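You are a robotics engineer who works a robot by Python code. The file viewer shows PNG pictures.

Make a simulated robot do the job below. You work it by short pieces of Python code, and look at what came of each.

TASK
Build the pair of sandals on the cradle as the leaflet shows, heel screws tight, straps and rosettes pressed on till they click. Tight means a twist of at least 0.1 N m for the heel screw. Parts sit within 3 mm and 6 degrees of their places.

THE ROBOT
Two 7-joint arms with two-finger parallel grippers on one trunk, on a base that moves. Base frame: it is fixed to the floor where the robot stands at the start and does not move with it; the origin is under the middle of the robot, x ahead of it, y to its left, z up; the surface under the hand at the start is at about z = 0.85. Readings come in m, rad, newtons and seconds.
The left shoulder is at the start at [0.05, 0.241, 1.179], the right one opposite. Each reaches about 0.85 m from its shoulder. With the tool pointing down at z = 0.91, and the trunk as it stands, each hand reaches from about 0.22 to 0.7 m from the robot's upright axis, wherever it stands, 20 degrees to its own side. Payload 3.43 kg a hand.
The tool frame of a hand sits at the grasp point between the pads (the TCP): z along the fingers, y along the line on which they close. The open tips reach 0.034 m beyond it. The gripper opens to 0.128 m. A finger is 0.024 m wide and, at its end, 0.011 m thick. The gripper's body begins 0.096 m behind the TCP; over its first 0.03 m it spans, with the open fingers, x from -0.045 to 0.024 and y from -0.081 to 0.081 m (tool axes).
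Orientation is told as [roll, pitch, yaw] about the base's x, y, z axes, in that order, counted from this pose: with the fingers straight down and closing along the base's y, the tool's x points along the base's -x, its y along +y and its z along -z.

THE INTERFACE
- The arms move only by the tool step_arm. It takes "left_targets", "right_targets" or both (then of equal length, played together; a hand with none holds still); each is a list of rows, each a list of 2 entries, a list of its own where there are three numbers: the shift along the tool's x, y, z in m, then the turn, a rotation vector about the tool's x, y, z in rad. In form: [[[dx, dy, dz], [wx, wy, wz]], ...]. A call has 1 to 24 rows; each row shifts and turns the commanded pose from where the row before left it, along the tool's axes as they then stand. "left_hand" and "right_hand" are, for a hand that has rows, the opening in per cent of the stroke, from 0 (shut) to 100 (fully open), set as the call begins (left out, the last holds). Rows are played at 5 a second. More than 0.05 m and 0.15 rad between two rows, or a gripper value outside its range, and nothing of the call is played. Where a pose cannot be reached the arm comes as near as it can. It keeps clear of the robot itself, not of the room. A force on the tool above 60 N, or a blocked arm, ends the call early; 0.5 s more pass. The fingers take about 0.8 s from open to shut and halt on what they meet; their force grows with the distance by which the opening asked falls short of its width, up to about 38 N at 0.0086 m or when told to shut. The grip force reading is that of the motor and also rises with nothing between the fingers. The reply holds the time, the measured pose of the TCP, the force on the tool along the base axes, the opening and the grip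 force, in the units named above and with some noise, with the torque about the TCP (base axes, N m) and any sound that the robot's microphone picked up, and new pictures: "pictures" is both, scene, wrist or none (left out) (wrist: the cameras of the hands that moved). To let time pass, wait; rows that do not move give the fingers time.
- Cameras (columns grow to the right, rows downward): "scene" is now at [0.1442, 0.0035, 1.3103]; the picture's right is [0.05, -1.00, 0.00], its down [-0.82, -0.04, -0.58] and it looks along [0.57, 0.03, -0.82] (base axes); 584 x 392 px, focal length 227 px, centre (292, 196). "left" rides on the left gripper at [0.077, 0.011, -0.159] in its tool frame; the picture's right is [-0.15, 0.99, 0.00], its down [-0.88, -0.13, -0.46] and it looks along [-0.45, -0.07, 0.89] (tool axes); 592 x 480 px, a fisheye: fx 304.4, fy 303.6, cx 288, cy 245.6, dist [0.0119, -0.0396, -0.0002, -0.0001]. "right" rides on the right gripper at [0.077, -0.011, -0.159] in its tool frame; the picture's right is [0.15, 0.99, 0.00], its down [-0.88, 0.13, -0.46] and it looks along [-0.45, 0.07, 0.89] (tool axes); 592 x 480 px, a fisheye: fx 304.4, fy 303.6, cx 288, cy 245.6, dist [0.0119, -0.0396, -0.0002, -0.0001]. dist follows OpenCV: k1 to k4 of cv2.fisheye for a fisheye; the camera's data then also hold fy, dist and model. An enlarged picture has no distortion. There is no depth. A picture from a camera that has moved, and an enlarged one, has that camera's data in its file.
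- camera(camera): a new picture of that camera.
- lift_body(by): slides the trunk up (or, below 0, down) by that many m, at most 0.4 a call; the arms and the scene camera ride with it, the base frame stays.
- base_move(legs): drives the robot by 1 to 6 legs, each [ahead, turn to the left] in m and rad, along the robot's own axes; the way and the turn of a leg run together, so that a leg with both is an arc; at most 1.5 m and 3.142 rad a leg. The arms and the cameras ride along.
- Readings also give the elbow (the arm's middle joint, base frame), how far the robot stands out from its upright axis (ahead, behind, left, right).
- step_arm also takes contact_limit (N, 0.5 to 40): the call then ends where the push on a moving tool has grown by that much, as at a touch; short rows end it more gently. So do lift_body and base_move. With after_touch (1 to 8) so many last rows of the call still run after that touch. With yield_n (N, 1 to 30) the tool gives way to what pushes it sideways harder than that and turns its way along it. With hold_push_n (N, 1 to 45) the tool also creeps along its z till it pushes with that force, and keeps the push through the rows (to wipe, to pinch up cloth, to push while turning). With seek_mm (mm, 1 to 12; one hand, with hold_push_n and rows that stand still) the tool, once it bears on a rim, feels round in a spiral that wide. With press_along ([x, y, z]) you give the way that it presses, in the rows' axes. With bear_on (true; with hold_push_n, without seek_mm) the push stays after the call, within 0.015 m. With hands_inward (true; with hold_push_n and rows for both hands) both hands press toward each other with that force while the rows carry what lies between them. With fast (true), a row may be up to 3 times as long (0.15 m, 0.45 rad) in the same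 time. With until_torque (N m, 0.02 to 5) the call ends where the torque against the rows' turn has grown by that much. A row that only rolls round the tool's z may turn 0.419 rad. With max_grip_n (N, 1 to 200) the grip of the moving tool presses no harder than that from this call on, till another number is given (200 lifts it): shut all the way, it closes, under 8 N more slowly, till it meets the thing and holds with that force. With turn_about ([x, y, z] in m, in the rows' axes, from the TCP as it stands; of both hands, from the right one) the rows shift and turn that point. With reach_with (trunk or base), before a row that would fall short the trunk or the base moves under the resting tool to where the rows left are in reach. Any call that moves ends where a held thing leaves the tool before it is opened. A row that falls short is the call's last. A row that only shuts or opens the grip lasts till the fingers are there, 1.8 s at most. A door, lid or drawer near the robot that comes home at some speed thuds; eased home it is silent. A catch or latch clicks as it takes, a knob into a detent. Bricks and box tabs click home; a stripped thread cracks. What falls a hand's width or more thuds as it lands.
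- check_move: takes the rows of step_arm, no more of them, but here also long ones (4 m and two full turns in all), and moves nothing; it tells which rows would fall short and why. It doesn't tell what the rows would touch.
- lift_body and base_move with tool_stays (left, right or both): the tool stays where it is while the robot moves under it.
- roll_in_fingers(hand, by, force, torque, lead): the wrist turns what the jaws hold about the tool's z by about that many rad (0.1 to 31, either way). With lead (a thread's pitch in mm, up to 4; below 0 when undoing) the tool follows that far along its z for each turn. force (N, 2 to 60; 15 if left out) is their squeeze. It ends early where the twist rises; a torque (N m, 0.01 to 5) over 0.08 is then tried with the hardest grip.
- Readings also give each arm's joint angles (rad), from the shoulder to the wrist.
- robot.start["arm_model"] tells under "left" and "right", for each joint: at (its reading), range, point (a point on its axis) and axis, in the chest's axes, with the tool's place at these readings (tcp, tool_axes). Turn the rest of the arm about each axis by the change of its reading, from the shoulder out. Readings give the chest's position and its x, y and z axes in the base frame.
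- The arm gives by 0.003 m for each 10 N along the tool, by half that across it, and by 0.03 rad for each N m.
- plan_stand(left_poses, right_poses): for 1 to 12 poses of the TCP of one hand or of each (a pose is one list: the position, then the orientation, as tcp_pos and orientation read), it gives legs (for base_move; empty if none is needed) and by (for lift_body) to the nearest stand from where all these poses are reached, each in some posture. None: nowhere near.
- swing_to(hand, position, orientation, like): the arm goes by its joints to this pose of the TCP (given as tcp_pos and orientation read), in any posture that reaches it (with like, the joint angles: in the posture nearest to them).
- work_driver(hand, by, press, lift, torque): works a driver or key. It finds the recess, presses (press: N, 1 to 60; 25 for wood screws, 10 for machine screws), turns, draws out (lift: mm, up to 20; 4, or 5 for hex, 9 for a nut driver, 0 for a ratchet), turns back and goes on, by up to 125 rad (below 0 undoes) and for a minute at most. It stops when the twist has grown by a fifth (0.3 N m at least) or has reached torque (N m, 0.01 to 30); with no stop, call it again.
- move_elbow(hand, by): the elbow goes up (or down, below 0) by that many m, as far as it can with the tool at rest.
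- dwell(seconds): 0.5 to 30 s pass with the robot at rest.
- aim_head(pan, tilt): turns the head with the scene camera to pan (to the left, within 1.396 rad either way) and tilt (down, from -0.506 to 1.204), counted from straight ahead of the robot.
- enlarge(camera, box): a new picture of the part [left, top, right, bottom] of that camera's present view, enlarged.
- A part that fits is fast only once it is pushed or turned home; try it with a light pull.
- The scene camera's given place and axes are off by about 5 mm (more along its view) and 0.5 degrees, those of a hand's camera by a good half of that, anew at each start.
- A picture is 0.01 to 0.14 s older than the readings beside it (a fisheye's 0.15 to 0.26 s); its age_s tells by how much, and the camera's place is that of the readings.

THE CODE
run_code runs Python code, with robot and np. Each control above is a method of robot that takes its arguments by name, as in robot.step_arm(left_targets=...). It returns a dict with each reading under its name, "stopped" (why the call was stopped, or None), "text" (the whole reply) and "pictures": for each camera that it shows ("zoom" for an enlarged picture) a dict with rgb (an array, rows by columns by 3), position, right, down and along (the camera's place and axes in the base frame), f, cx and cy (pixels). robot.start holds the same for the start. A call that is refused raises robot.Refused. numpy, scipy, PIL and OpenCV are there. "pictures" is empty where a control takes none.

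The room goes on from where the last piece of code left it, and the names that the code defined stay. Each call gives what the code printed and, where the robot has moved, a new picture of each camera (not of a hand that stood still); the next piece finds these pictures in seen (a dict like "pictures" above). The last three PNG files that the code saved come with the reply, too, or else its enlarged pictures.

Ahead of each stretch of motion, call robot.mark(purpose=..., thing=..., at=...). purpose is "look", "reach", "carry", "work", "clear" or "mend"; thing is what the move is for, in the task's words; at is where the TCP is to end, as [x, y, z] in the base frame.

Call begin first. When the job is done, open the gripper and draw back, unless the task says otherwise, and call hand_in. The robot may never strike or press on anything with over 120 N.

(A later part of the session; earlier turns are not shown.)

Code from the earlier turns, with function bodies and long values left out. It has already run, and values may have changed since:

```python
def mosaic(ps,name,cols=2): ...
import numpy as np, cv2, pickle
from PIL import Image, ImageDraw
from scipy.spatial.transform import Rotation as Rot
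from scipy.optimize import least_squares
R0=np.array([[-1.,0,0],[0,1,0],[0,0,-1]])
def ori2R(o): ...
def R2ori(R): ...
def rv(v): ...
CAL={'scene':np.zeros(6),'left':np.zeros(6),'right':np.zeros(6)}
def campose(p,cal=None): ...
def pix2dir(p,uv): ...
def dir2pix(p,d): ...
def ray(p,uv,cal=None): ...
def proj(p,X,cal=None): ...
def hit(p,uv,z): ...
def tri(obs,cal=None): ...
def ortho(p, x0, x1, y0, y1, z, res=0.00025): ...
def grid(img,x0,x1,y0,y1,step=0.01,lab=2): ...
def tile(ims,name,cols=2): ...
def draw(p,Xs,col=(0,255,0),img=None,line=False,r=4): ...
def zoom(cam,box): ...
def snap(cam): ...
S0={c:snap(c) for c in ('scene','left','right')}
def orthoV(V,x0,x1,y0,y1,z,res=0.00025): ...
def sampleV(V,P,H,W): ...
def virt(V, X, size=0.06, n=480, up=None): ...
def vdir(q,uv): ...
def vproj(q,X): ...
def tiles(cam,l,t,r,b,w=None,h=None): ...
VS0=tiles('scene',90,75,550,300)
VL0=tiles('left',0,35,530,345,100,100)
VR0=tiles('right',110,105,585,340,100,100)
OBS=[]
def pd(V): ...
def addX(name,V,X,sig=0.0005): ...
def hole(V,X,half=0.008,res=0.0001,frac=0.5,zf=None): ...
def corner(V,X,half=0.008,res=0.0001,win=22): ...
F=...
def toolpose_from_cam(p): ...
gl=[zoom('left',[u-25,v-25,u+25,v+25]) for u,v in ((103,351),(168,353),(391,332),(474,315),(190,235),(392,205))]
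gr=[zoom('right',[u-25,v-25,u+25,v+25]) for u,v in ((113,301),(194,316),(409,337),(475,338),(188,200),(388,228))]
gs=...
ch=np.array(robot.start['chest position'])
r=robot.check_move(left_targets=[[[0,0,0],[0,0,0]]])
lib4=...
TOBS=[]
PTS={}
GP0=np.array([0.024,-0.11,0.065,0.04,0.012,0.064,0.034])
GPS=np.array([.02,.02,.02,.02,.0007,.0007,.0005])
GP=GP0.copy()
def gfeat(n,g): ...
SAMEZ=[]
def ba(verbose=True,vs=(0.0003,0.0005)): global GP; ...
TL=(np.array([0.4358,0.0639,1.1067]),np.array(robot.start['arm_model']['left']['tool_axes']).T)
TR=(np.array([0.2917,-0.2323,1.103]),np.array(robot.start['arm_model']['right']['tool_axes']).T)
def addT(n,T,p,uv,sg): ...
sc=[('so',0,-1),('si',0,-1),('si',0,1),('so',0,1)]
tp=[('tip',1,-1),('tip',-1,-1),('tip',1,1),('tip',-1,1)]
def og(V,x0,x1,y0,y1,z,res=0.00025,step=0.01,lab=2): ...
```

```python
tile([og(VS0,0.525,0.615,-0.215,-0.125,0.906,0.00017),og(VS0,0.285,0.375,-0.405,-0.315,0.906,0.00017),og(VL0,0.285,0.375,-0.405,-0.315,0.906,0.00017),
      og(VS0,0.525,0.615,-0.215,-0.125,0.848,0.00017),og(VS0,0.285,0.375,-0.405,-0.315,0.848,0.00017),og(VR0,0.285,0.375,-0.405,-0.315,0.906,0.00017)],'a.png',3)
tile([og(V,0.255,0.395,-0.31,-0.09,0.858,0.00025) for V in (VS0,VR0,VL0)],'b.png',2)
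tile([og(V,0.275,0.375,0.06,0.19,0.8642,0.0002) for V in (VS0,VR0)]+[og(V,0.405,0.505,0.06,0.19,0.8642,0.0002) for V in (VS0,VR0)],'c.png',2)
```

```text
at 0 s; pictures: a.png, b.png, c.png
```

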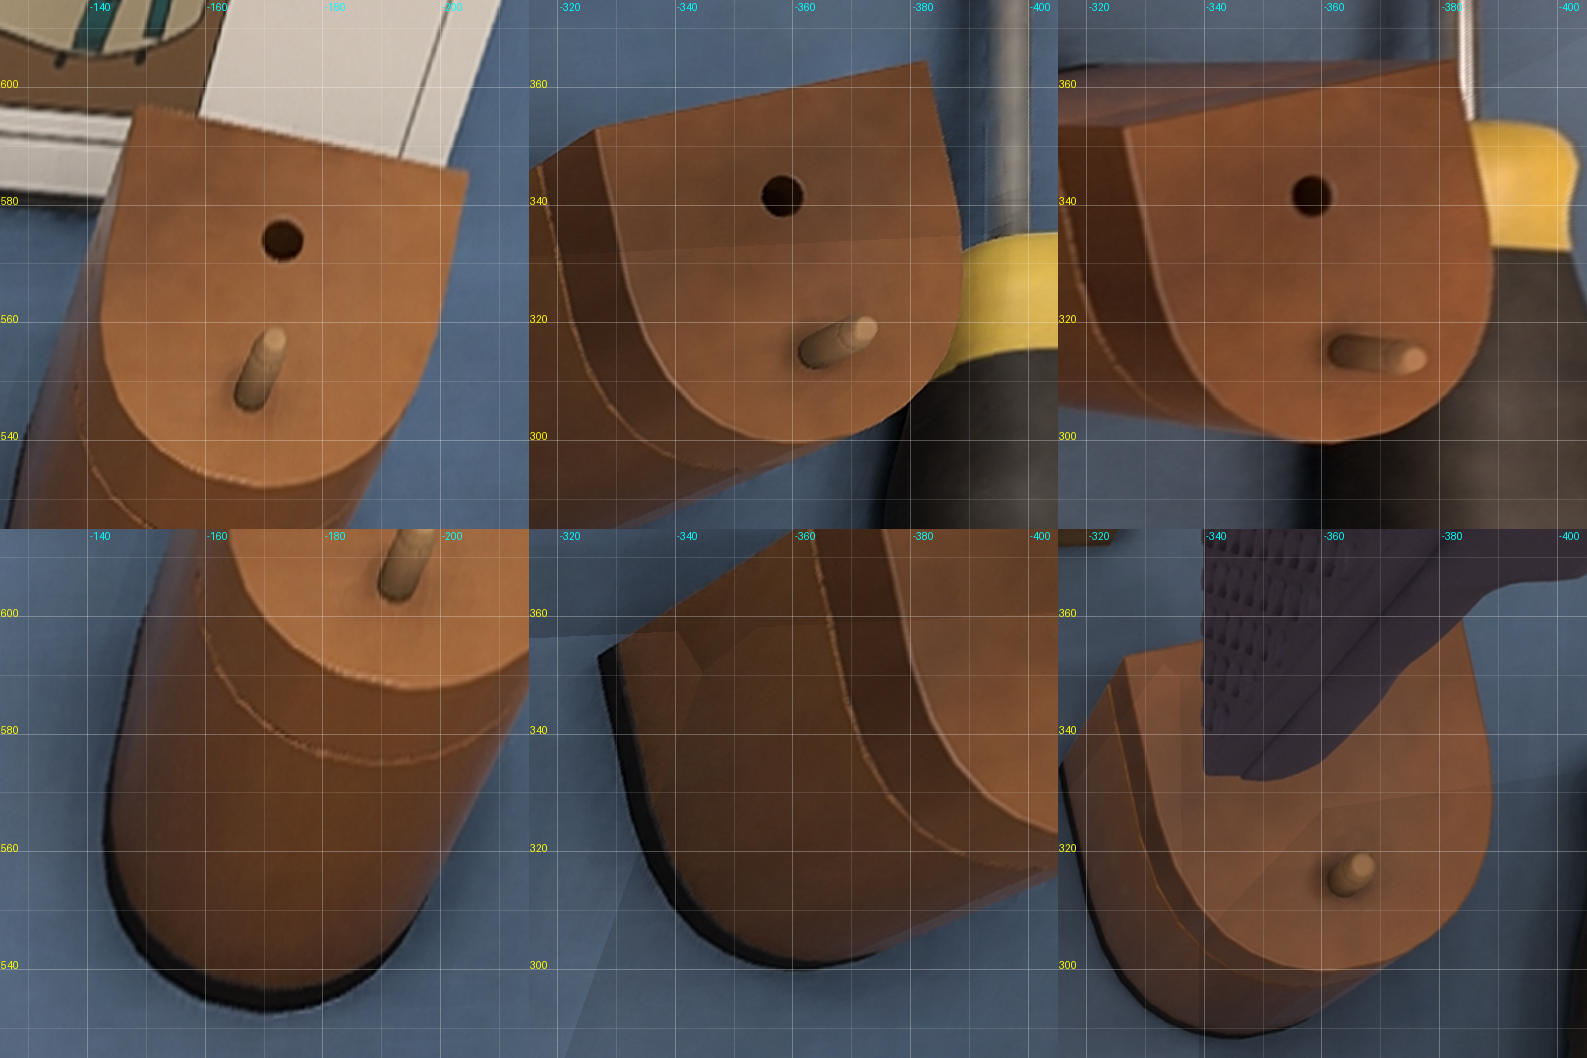

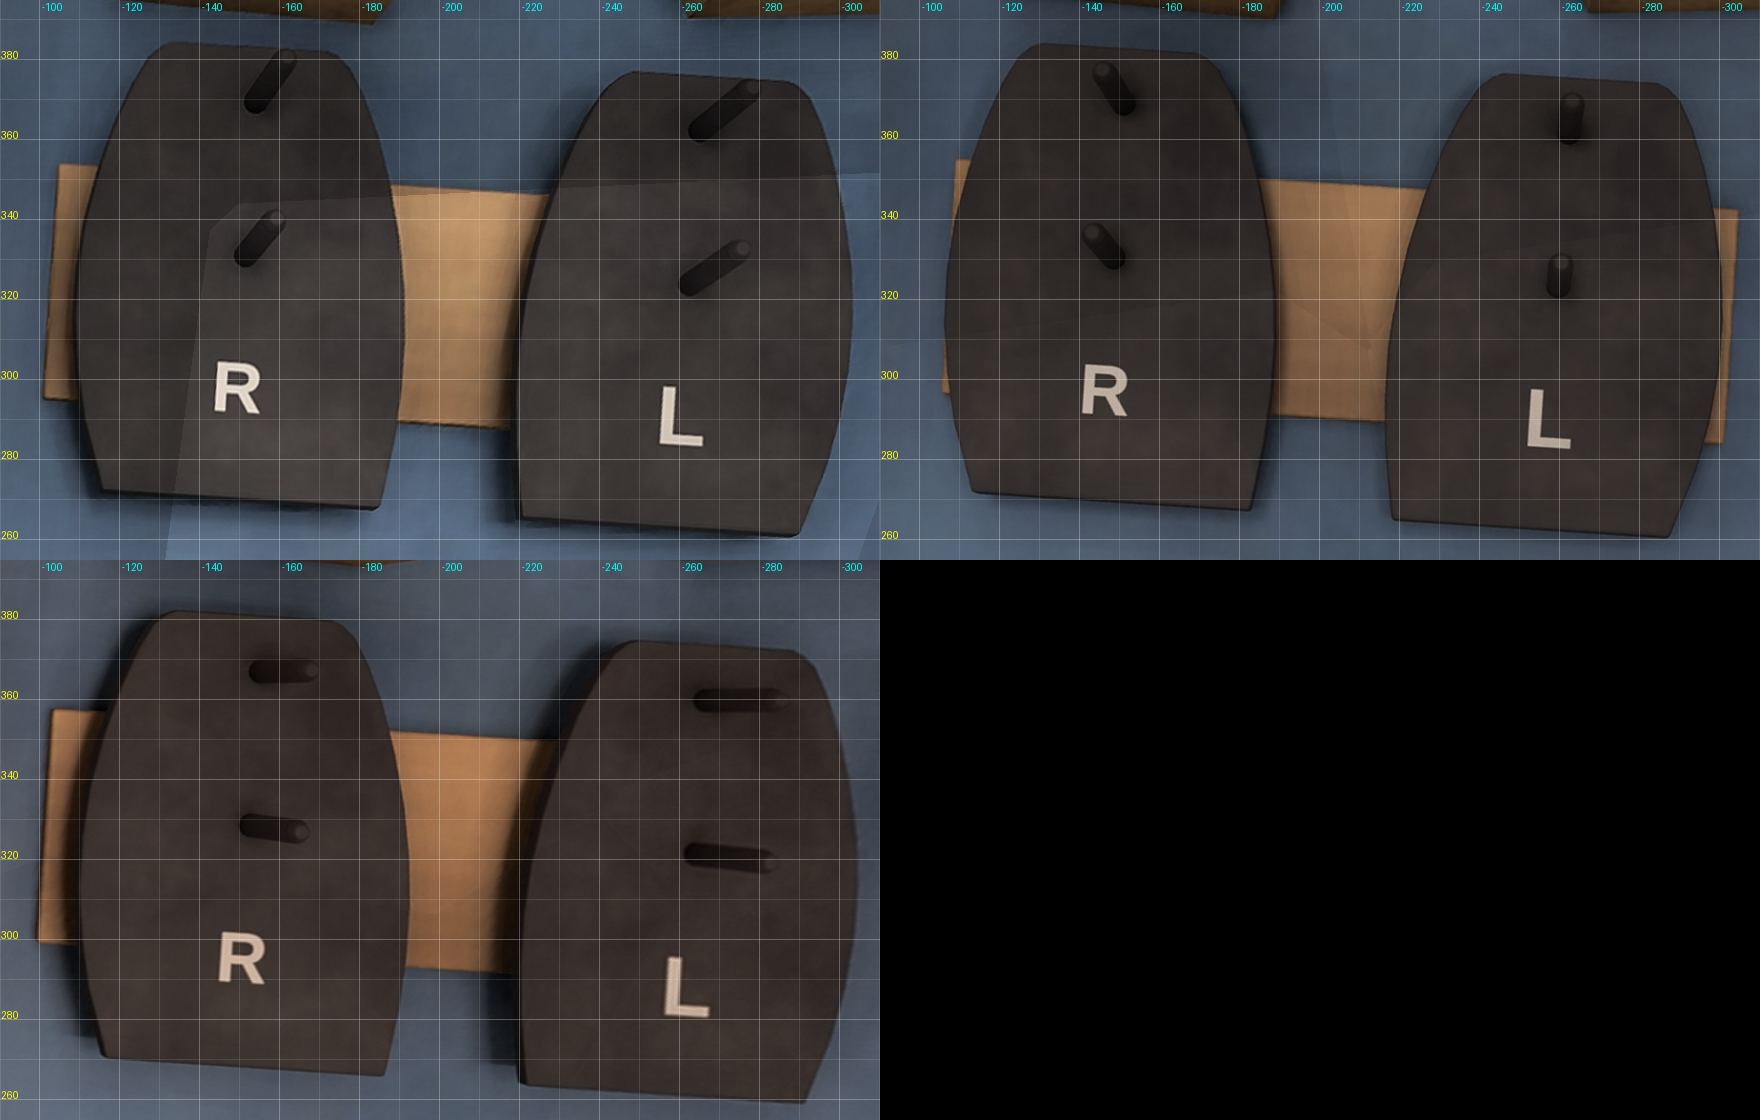

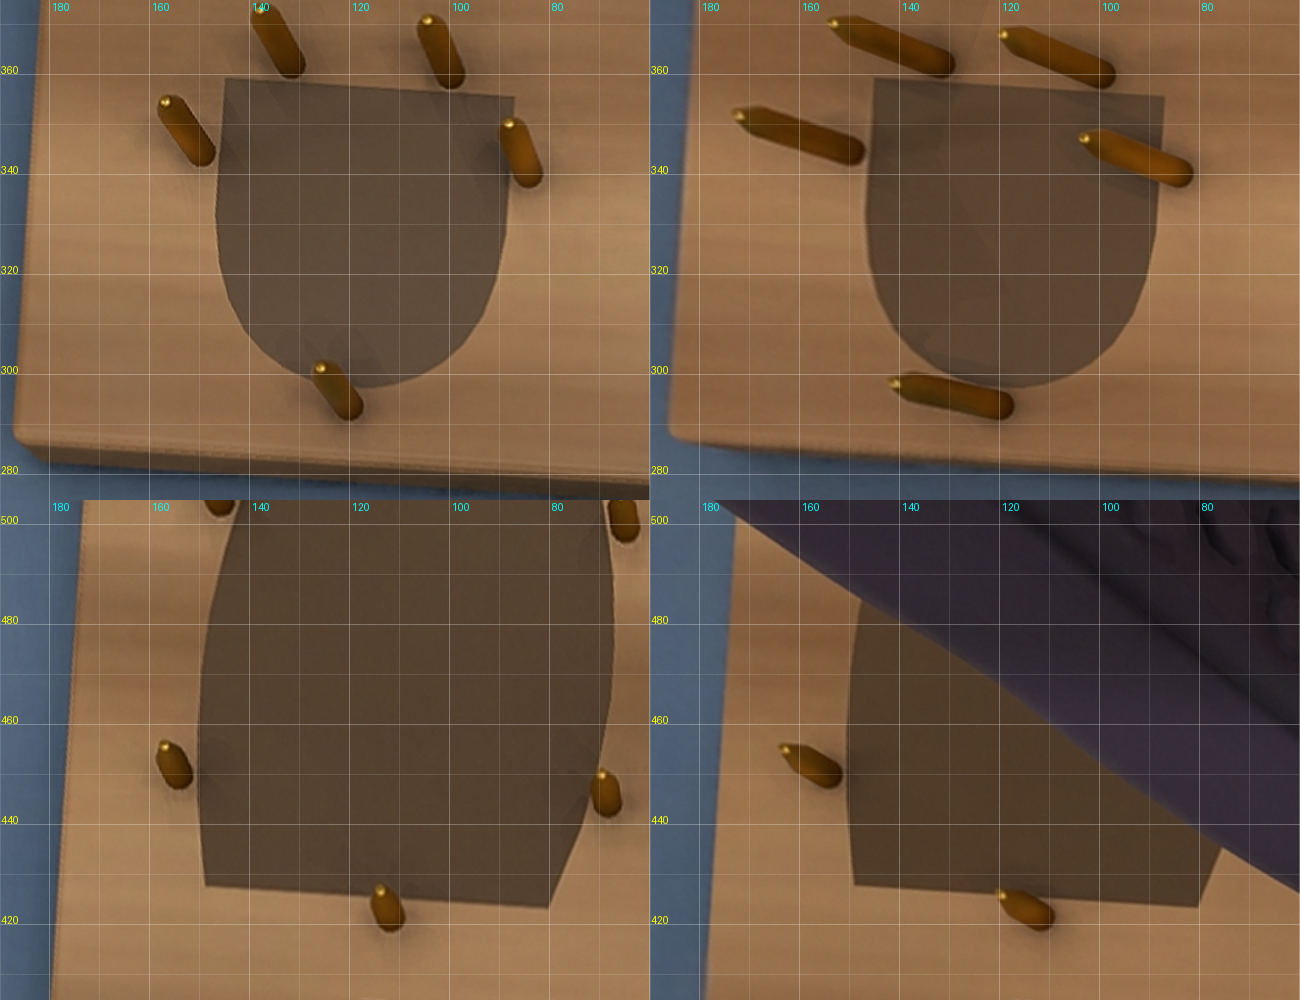

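```python
lib5=r'''
from scipy.spatial import cKDTree
from scipy import ndimage as ndi
def Rz(a): return rv([0,0,a])
def r2(a): return np.array([[np.cos(a),-np.sin(a)],[np.sin(a),np.cos(a)]])
def contour(mask,x0,x1,y0,y1,res,seed):
    k,lab=cv2.connectedComponents(mask.astype(np.uint8),connectivity=4)
    i=lab[int((x1-seed[0])/res),int((y1-seed[1])/res)];assert i>0
    m=ndi.binary_fill_holes(lab==i)
    c=max(cv2.findContours(m.astype(np.uint8),cv2.RETR_EXTERNAL,cv2.CHAIN_APPROX_NONE)[0],key=len)[:,0].astype(float)
    return np.c_[x1-(c[:,1]+.5)*res,y1-(c[:,0]+.5)*res]
def resamp(C,step=0.0005,sm=4):
    C=ndi.gaussian_filter1d(C,sm,axis=0,mode='wrap');C2=np.r_[C,C[:1]]
    s=np.r_[0,np.cumsum(np.linalg.norm(np.diff(C2,axis=0),axis=1))];t=np.arange(0,s[-1],step)
    C=np.c_[np.interp(t,s,C2[:,0]),np.interp(t,s,C2[:,1])]
    if (C[:,0]*np.roll(C[:,1],-1)-C[:,1]*np.roll(C[:,0],-1)).sum()<0: C=C[::-1]
    return C
def normals(C):
    T=np.roll(C,-2,0)-np.roll(C,2,0);T/=np.linalg.norm(T,axis=1)[:,None];return np.c_[T[:,1],-T[:,0]]
def icp(model,pts,x0,off=True):
    # pose (x,y,yaw) that puts model onto pts; also an outward offset
    tr=cKDTree(model);N=normals(model)
    def f(x):
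        q=(pts-x[:2])@r2(x[2]);d,i=tr.query(q)
        return ((q-model[i])*N[i]).sum(1)-(x[3] if off else 0)
    s=least_squares(f,np.r_[x0,0],loss='cauchy',f_scale=0.0003,x_scale=[1e-3,1e-3,1e-2,1e-3])
    return s.x,np.median(np.abs(s.fun))
'''
open('lib5.py','w').write(lib5);exec(lib5)
ZC=0.8642
box=(0.27,0.57,-0.09,0.20);res=0.00015
im=orthoV(VL0,*box,ZC,res).astype(np.float32);im=cv2.GaussianBlur(im,(0,0),1)
ratio=im[...,2]/(im[...,0]+1)
print([ (ratio[int((box[1]-x)/res),int((box[3]-y)/res)].round(3),im[int((box[1]-x)/res),int((box[3]-y)/res)].round()) for x,y in ((.48,.11),(.33,.115),(.39,.05),(.32,0),(.32,.05),(.5,.045),(.47,-.01))])
mask=(im[...,0]<0.80*cv2.morphologyEx(im[...,0],cv2.MORPH_CLOSE,np.ones((1,701),np.uint8)))&(ratio>0.42)
mask=cv2.morphologyEx(mask.astype(np.uint8),cv2.MORPH_OPEN,np.ones((5,5),np.uint8))
PR={k:resamp(contour(mask,*box,res,s)) for k,s in dict(fL=(.48,.11),fR=(.47,-.01),hL=(.33,.115),hR=(.32,-.005)).items()}
vis=im.astype(np.uint8).copy()
for C in PR.values():
    cv2.polylines(vis,[np.c_[(box[3]-C[:,1])/res-.5,(box[1]-C[:,0])/res-.5].round().astype(np.int32)],True,(0,255,0),1)
Image.fromarray(cv2.resize(vis,None,fx=.6,fy=.6,interpolation=cv2.INTER_AREA)).save('a.png')
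```

```text
[(np.float32(0.526), array([105.,  77.,  56.], dtype=float32)), (np.float32(0.583), array([114.,  86.,  67.], dtype=float32)), (np.float32(0.474), array([182., 130.,  87.], dtype=float32)), (np.float32(0.597), array([130.,  99.,  78.], dtype=float32)), (np.float32(0.516), array([190., 140.,  99.], dtype=float32)), (np.float32(0.475), array([195., 139.,  93.], dtype=float32)), (np.float32(0.533), array([104.,  76.,  56.], dtype=float32))]
at 0 s; pictures: a.png
```

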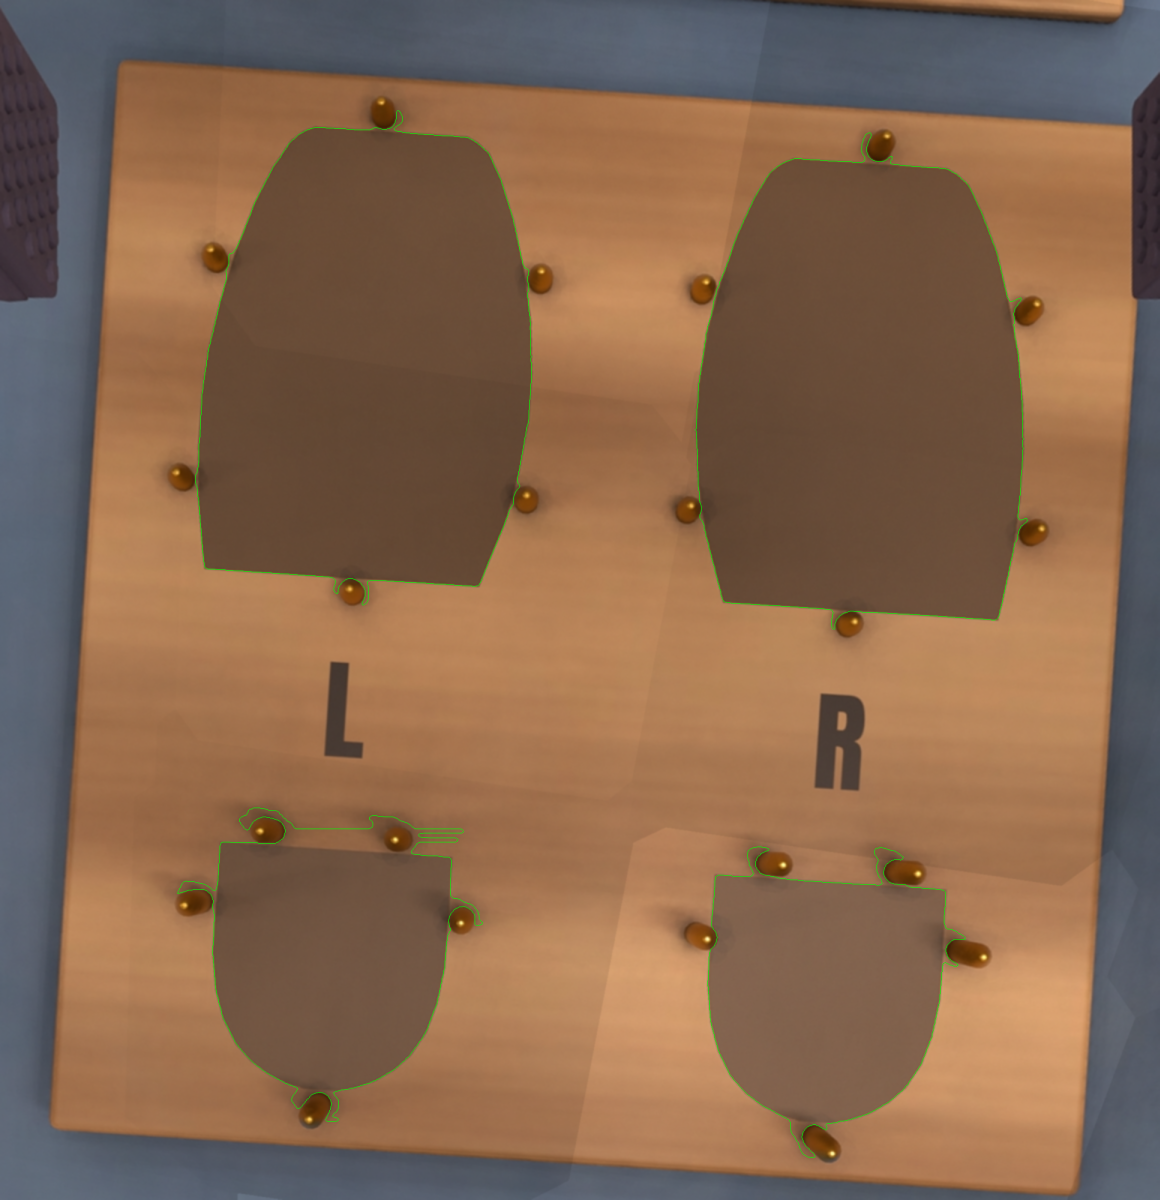

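```python
def frames():
    global PSI,SH,ZC
    a=(PTS['cLh_l']+PTS['cLh_r'])/2;b=(PTS['cRh_l']+PTS['cRh_r'])/2
    d=(a-b)+((PTS['cLf_l']+PTS['cLf_r'])-(PTS['cRf_l']+PTS['cRf_r']))/2
    PSI=np.arctan2(d[1],d[0])-np.pi/2;SH={'L':a,'R':b};ZC=(a[2]+b[2])/2
frames();print(np.degrees(PSI),SH,np.linalg.norm(SH['L']-SH['R']))
def toS(s,P): 
    P=np.array(P,float)
    return (P-SH[s])@Rz(PSI) if P.shape[-1]==3 else (P-SH[s][:2])@r2(PSI)
def frS(s,q): return SH[s]+np.array(q,float)@Rz(PSI).T
def clean(C):
    # drop the bumps at the pins
    n=len(C);m=np.zeros((1400,1400),np.uint8);c=C.mean(0)
    cv2.fillPoly(m,[((C-c)/0.0001+700).round().astype(np.int32)],1)
    return C
MF={s:toS(s,PR['f'+s]) for s in 'LR'};MH=toS('R',PR['hR'])
print('fore u range',MF['L'][:,0].min(),np.percentile(MF['L'][:,0],[8,92]),'w',MF['L'][:,1].min(),MF['L'][:,1].max(),MF['R'][:,1].min(),MF['R'][:,1].max())
print('mirror',icp(resamp(MF['L']*[1,-1]),MF['R'],[0,0,0]))
box=(0.385,0.525,-0.35,-0.10);res=0.00015
im=cv2.GaussianBlur(orthoV(VR0,*box,0.860,res).astype(np.float32),(0,0),1)
mask=(im[...,0]>125)&(im[...,0]>im[...,2]*1.3)
vis=im.astype(np.uint8).copy();HO={}
for s,seed in (('L',(.43,-.16)),('R',(.43,-.30))):
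    C=resamp(contour(mask,*box,res,seed));m=PTS['k%s_m'%s];t=PTS['k%s_t'%s];a=np.arctan2(*(t-m)[1::-1])
    x,e=icp(MF[s],C,np.r_[m[:2]-r2(a)@[0.127,0],a]);print(s,x*1000,np.degrees(x[2]),e,np.degrees(a))
    HO[s]=[(p[:2]-x[:2])@r2(x[2]) for p in (m,t)];print(np.array(HO[s])*1000)
    Q=MF[s]@r2(x[2]).T+x[:2]
    cv2.polylines(vis,[np.c_[(box[3]-Q[:,1])/res-.5,(box[1]-Q[:,0])/res-.5].round().astype(np.int32)],True,(0,255,0),1)
    if s=='L':
        K=(C-x[:2])@r2(x[2]);KL=K
        for ang in np.radians([-12,-9,-6,-3,0,3]):
            q=K@r2(ang);i,j=q[:,1].argmax(),q[:,1].argmin();print(round(np.degrees(ang)),np.round([q[i,1]-q[j,1],q[i,0],q[j,0]],4),np.round((K[i]+K[j])/2,4))
Image.fromarray(vis).save('a.png')
for s in 'LR':
    h=toS(s,PTS['pL_s']);
# insole hole distances
for s in 'LR':
    P=lambda n:PTS['p%s_%s'%(s,n)]
    e1=P('t')-P('m');e1/=np.linalg.norm(e1);e1b=P('s')-P('d');e1b/=np.linalg.norm(e1b)
    print(s,e1,e1b,np.degrees(np.arcsin([e1[2],e1b[2]])))
    e2=np.cross([0,0,1],e1);e2/=np.linalg.norm(e2);e3=np.cross(e1,e2);B=np.array([e1,e2,e3])
    for n in ('d','s','m','t','lf','rf','lr','rr'): print(' ',n,np.round(B@(P(n)-P('s'))*1000,2))
```

```text
-3.7288458807027385 {'L': array([0.3576, 0.116 , 0.8642]), 'R': array([ 0.3495, -0.0076,  0.8642])} 0.12385733936804325
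fore u range 0.061423165819463964 [0.0678 0.1799] w -0.04109655586695618 0.04115358437470387 -0.043257302901284704 0.04095812063095416
mirror (array([ 0.0001,  0.    , -0.0015,  0.    ]), np.float64(9.268447223595842e-05))
L [ 329.6569 -149.1493 -101.5611   -0.0762] -5.819024158777043 0.00013874138419181351 -5.811695313648976
[[127.8541  -0.0528]
 [165.8373  -0.0479]]
-12 [0.0834 0.124  0.1033] [ 0.116  -0.0008]
-9 [0.0823 0.1173 0.1027] [ 0.1113 -0.0001]
-6 [0.0816 0.1177 0.1128] [ 0.1158 -0.0006]
-3 [0.0816 0.1082 0.1121] [ 0.1103 -0.0001]
0 [0.0821 0.0746 0.1216] [ 0.0981 -0.0001]
3 [0.0845 0.0756 0.1203] [ 0.0981 -0.0001]
R [ 328.833  -301.2668   27.6614   -0.1744] 1.584882904377654 0.0001533031477993615 1.201456280409345
[[127.6071  -0.0851]
 [165.5678  -0.3392]]
L [ 0.9616 -0.0614  0.2675] [ 0.9617 -0.0635  0.2667] [15.5168 15.4675]
  d [-27.06   0.06   0.02]
  s [0. 0. 0.]
  m [145.81  -0.29 -42.47]
  t [183.83  -0.29 -42.47]
  lf [167.84  25.44 -42.41]
  rf [167.81 -28.41 -42.59]
  lr [124.89  33.32 -42.49]
  rr [138.78 -33.78 -42.38]
R [ 0.9612 -0.0653  0.2681] [ 0.9618 -0.0637  0.2662] [15.5516 15.4373]
  d [-27.01  -0.04   0.05]
  s [0. 0. 0.]
  m [145.82   0.33 -42.55]
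  t [183.78   0.33 -42.55]
  lf [167.74  28.63 -42.62]
  rf [167.86 -25.45 -42.62]
  lr [138.73  33.87 -42.52]
  rr [124.91 -33.17 -42.51]
at 0 s; pictures: a.png
```

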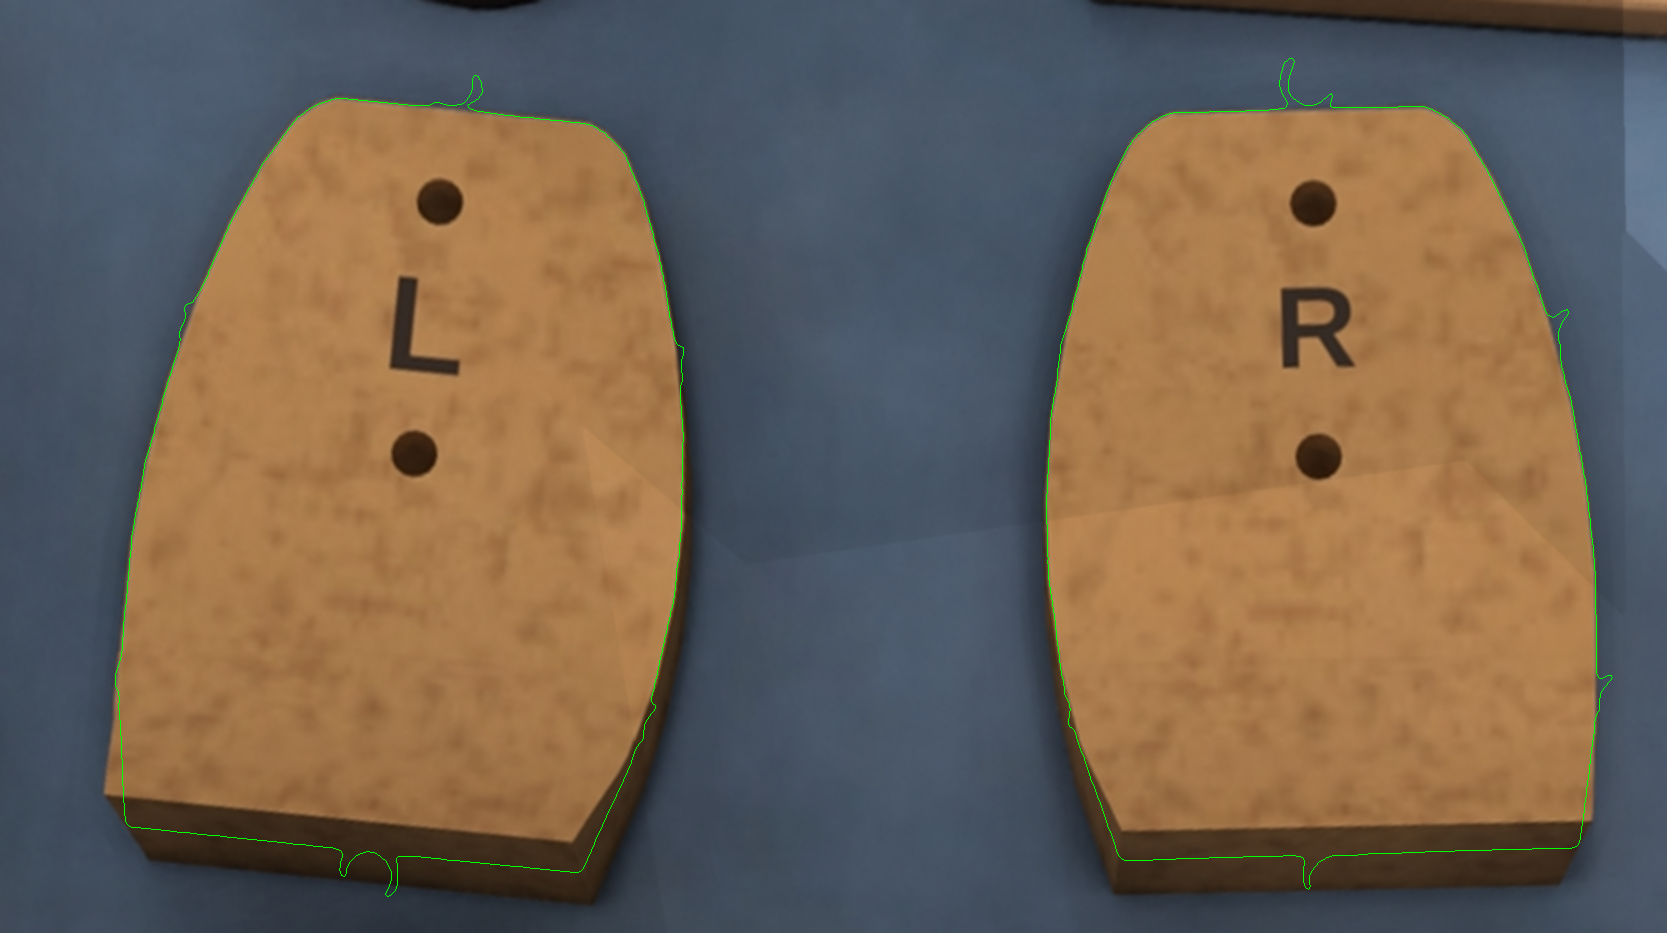

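```python
lib6=r'''
from scipy.spatial.transform import Slerp
def RT(yaw=0,pitch=0,roll=0): return Rz(yaw)@rv([0,pitch,0])@rv([roll,0,0])@R0
def dense(start,wps,blend=0.04):
    W=[start]+[(np.array(w[0],float),w[1]) for w in wps]
    bl=[0]+[(w[2] if len(w)>2 else blend) for w in wps]
    ln=lambda a,b:max(np.linalg.norm(a[0]-b[0]),0.33*np.linalg.norm(Rot.from_matrix(a[1].T@b[1]).as_rotvec()),1e-6)
    def lerp(a,b,t): return (a[0]+(b[0]-a[0])*t,a[1]@rv(Rot.from_matrix(a[1].T@b[1]).as_rotvec()*t))
    out=[W[0]];cur=W[0]
    for i in range(1,len(W)):
        if i<len(W)-1 and bl[i]>0:
            l0,l1=ln(W[i-1],W[i]),ln(W[i],W[i+1])
            a=lerp(W[i],W[i-1],min(bl[i]/l0,0.5 if i>1 else 0.8));b=lerp(W[i],W[i+1],min(bl[i]/l1,0.5 if i<len(W)-2 else 0.8))
            out+=[lerp(cur,a,t) for t in np.linspace(0,1,21)[1:]]
            out+=[lerp(lerp(a,W[i],t),lerp(W[i],b,t),t) for t in np.linspace(0,1,21)[1:]];cur=b
        else:
            out+=[lerp(cur,W[i],t) for t in np.linspace(0,1,21)[1:]];cur=W[i]
    s=np.r_[0,np.cumsum([ln(out[i],out[i+1]) for i in range(len(out)-1)])]
    def at(x):
        i=min(np.searchsorted(s,x,'right')-1,len(s)-2);return lerp(out[i],out[i+1],(x-s[i])/(s[i+1]-s[i]))
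    return s[-1],at
def profile(L,v,n=None):
    def w(n):
        k=np.arange(n);return np.minimum(np.minimum((k+1)/2.5,(n-k)/3.0),1)
    if n is None:
        n=1
        while L/w(n).sum()*w(n).max()>v or L/w(n).sum()*w(n)[-1]>max(v/2.9,0.002): n+=1
    return np.cumsum(w(n))/w(n).sum()*L
def torows(start,poses):
    rows=[];p,R=start
    for q,Q in poses:
        rows.append([list(map(float,R.T@(q-p))),list(map(float,Rot.from_matrix(R.T@Q).as_rotvec()))]);p,R=q,Q
    return rows
def plan(moves,v=0.044,blend=0.04):
    D={h:dense(CMD[h],w,blend) for h,w in moves.items()}
    n=max(len(profile(D[h][0],v)) for h in D)
    return {h:[D[h][1](x) for x in profile(D[h][0],v,n)] for h in D}
LOG=[];LAST={}
def meas(r,h): return np.array(r[h+'_tcp_pos']),ori2R(r[h+'_orientation'])
def report(r,hs):
    LAST.update({k:v for k,v in r.items() if k!='pictures'})
    for h in hs:
        p,R=meas(r,h);e=Rot.from_matrix(R@CMD[h][1].T).as_rotvec()
        print(h,'t=%.1f'%r['clock'],'tcp',np.round(p*1000,1),'err',np.round((p-CMD[h][0])*1000,1),'mrad',np.round(e*1000),'F',r[h+'_wrist_force'],'T',r[h+'_ft_torque'],'w',r[h+'_grip_width'],'gf',r[h+'_grip_force'])
    known=('clock','left_','right_','trunk','robot x','stands','chest','head')
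    ex=[l for l in r['text'].split('\n') if l and not l.startswith(known)]
    if r['stopped'] or ex: print('  STOP:',r['stopped'],'|',ex)
def play(P,grip=None,hold=0,quiet=False,**kw):
    hs=list(P);n=len(P[hs[0]])
    for h in hs: P[h]=P[h]+[P[h][-1]]*hold
    n+=hold;k=int(np.ceil(n/24));cuts=np.round(np.linspace(0,n,k+1)).astype(int)
    for a,b in zip(cuts[:-1],cuts[1:]):
        args=dict(kw)
        for h in hs:
            args[h+'_targets']=torows(CMD[h],P[h][a:b])
            if grip and h in grip and a==0: args[h+'_hand']=float(np.clip(grip[h]/0.128*100,0,100))
        r=robot.step_arm(**args);LOG.append({k_:v for k_,v in r.items() if k_!='pictures'})
        for h in hs: CMD[h]=P[h][b-1]
        if r['stopped']:
            report(r,hs)
            for h in hs: CMD[h]=meas(r,h)
            return r
    if not quiet: report(r,hs)
    else: LAST.update({k:v for k,v in r.items() if k!='pictures'})
    return r
def go(h,wps,grip=None,v=0.044,blend=0.04,**kw):
    return play(plan({h:wps},v,blend),None if grip is None else {h:grip},**kw)
def gripto(h,w,rows=1,**kw): return play({h:[CMD[h]]*rows},{h:w},**kw)
def check(h,wps,start=None):
    r=robot.check_move(**{h+'_targets':torows(start or CMD[h],[(np.array(w[0],float),w[1]) for w in wps])});print(h,r['text']);return r
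def mark(p,t,at): robot.mark(purpose=p,thing=t,at=[round(float(a),4) for a in at])
'''
open('lib6.py','w').write(lib6);exec(lib6)
CMD={'left':TL,'right':TR}
for h in CMD:
    U,S_,Vt=np.linalg.svd(CMD[h][1]);CMD[h]=(CMD[h][0],U@Vt)
d=np.radians
wr=[([0.3416,-0.3581,0.985],RT(d(11.8)))]
wl=[([0.35,0.40,1.02],RT(d(-3.7),d(-15.5)))]
check('right',wr+[([0.3416,-0.3581,0.912],RT(d(11.8))),([0.34,0.117,0.96],RT(PSI)),([0.34,0.117,0.925],RT(PSI))]);check('left',wl)
mark('reach','heel',wr[0][0])
r=play(plan({'left':wl,'right':wr}),{'right':0.078,'left':0.085})
print(r['text'])
```

```text
right right hand would fall short: row 3, 4 (row 3: joint 1, 2 at its end (1 is at the shoulder); short by 0.236 m and 0.122 rad; another posture of the arm reaches the last pose; with reach_with the robot looks for a place from which the rows are in reach)
left every row is in reach
left t=2.5 tcp [ 351.2  399.9 1019.2] err [ 1.2 -0.1 -0.8] mrad [ 2. -2. -1.] F [-0.6, -0.6, 0.6] T [0.02, 0.0, 0.03] w 0.0847 gf 0.1
right t=2.5 tcp [ 342.2 -358.7  984.7] err [ 0.6 -0.6 -0.3] mrad [-3.  3.  4.] F [0.4, -0.3, 0.9] T [-0.01, 0.03, 0.01] w 0.0784 gf 0.0
  STOP: None | ["left joints allow a turn about the tool's z of: [3.491, -2.443]", "right joints allow a turn about the tool's z of: [5.934, -0.349]"]
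clock: 2.5
left_tcp_pos: [0.3512, 0.3999, 1.0192]
left_orientation: [0.002, -0.272, -0.066]
left_wrist_force: [-0.6, -0.6, 0.6]
left_ft_torque: [0.02, 0.0, 0.03]
left_grip_width: 0.0847
left_grip_force: 0.1
left_joint angles: [2.218, 1.688, -1.911, 2.262, 1.571, -1.614, 0.517]
left_elbow: [0.0405, 0.5477, 1.1612]
right_tcp_pos: [0.3422, -0.3587, 0.9847]
right_orientation: [-0.002, 0.003, 0.21]
right_wrist_force: [0.4, -0.3, 0.9]
right_ft_torque: [-0.01, 0.03, 0.01]
right_grip_width: 0.0784
right_grip_force: 0.0
right_joint angles: [-0.412, 1.852, 0.436, 2.178, -1.351, 1.436, -2.642]
right_elbow: [0.1046, -0.5353, 1.2592]
left joints allow a turn about the tool's z of: [3.491, -2.443]
right joints allow a turn about the tool's z of: [5.934, -0.349]
trunk travel left (down, up): [-0.35, 0.051]
robot x, y, heading: [0.0005, -0.0017, 0.003]
stands out: [0.391, 0.28, 0.614, 0.607]
chest position: [-0.0007, -0.0002, 1.1778]
chest axes: [[1.0, 0.0, 0.0], [0.0, 1.0, -0.0001], [0.0, 0.0001, 1.0]]
head pan, tilt: [0.049, 0.958]
at 2 s; pictures: scene, right, left
```

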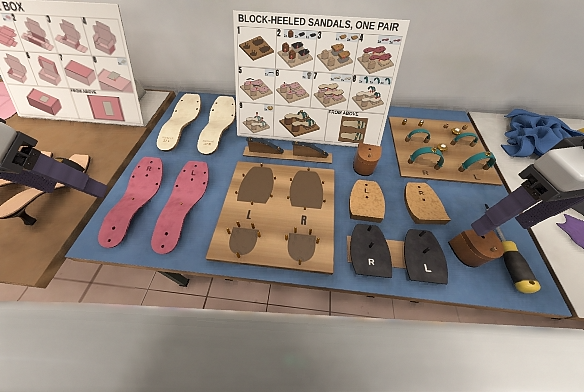

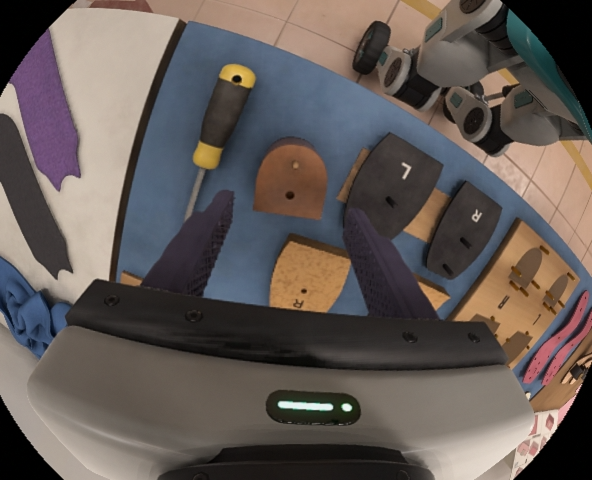

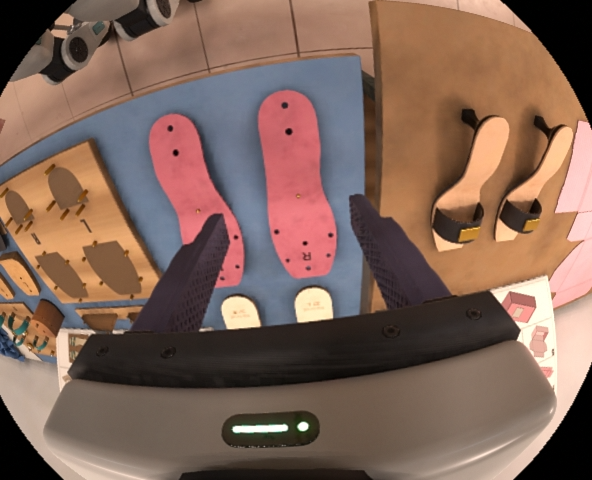

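```python
ps=[zoom('scene',b) for b in ([232,22,329,87],[308,22,405,87],[232,62,329,127],[308,62,405,127])]
tile([cv2.resize(p['rgb'],None,fx=1.5,fy=1.5,interpolation=cv2.INTER_CUBIC) for p in ps],'a.png')
VS1=tiles('scene',90,75,550,300)
Image.fromarray(og(VS1,0.50,0.84,-0.56,-0.24,0.856,0.00028)).save('b.png')
Image.fromarray(og(VS1,0.56,0.90,0.18,0.46,0.856,0.00028)).save('c.png')
```

```text
at 2 s; pictures: a.png, b.png, c.png
```

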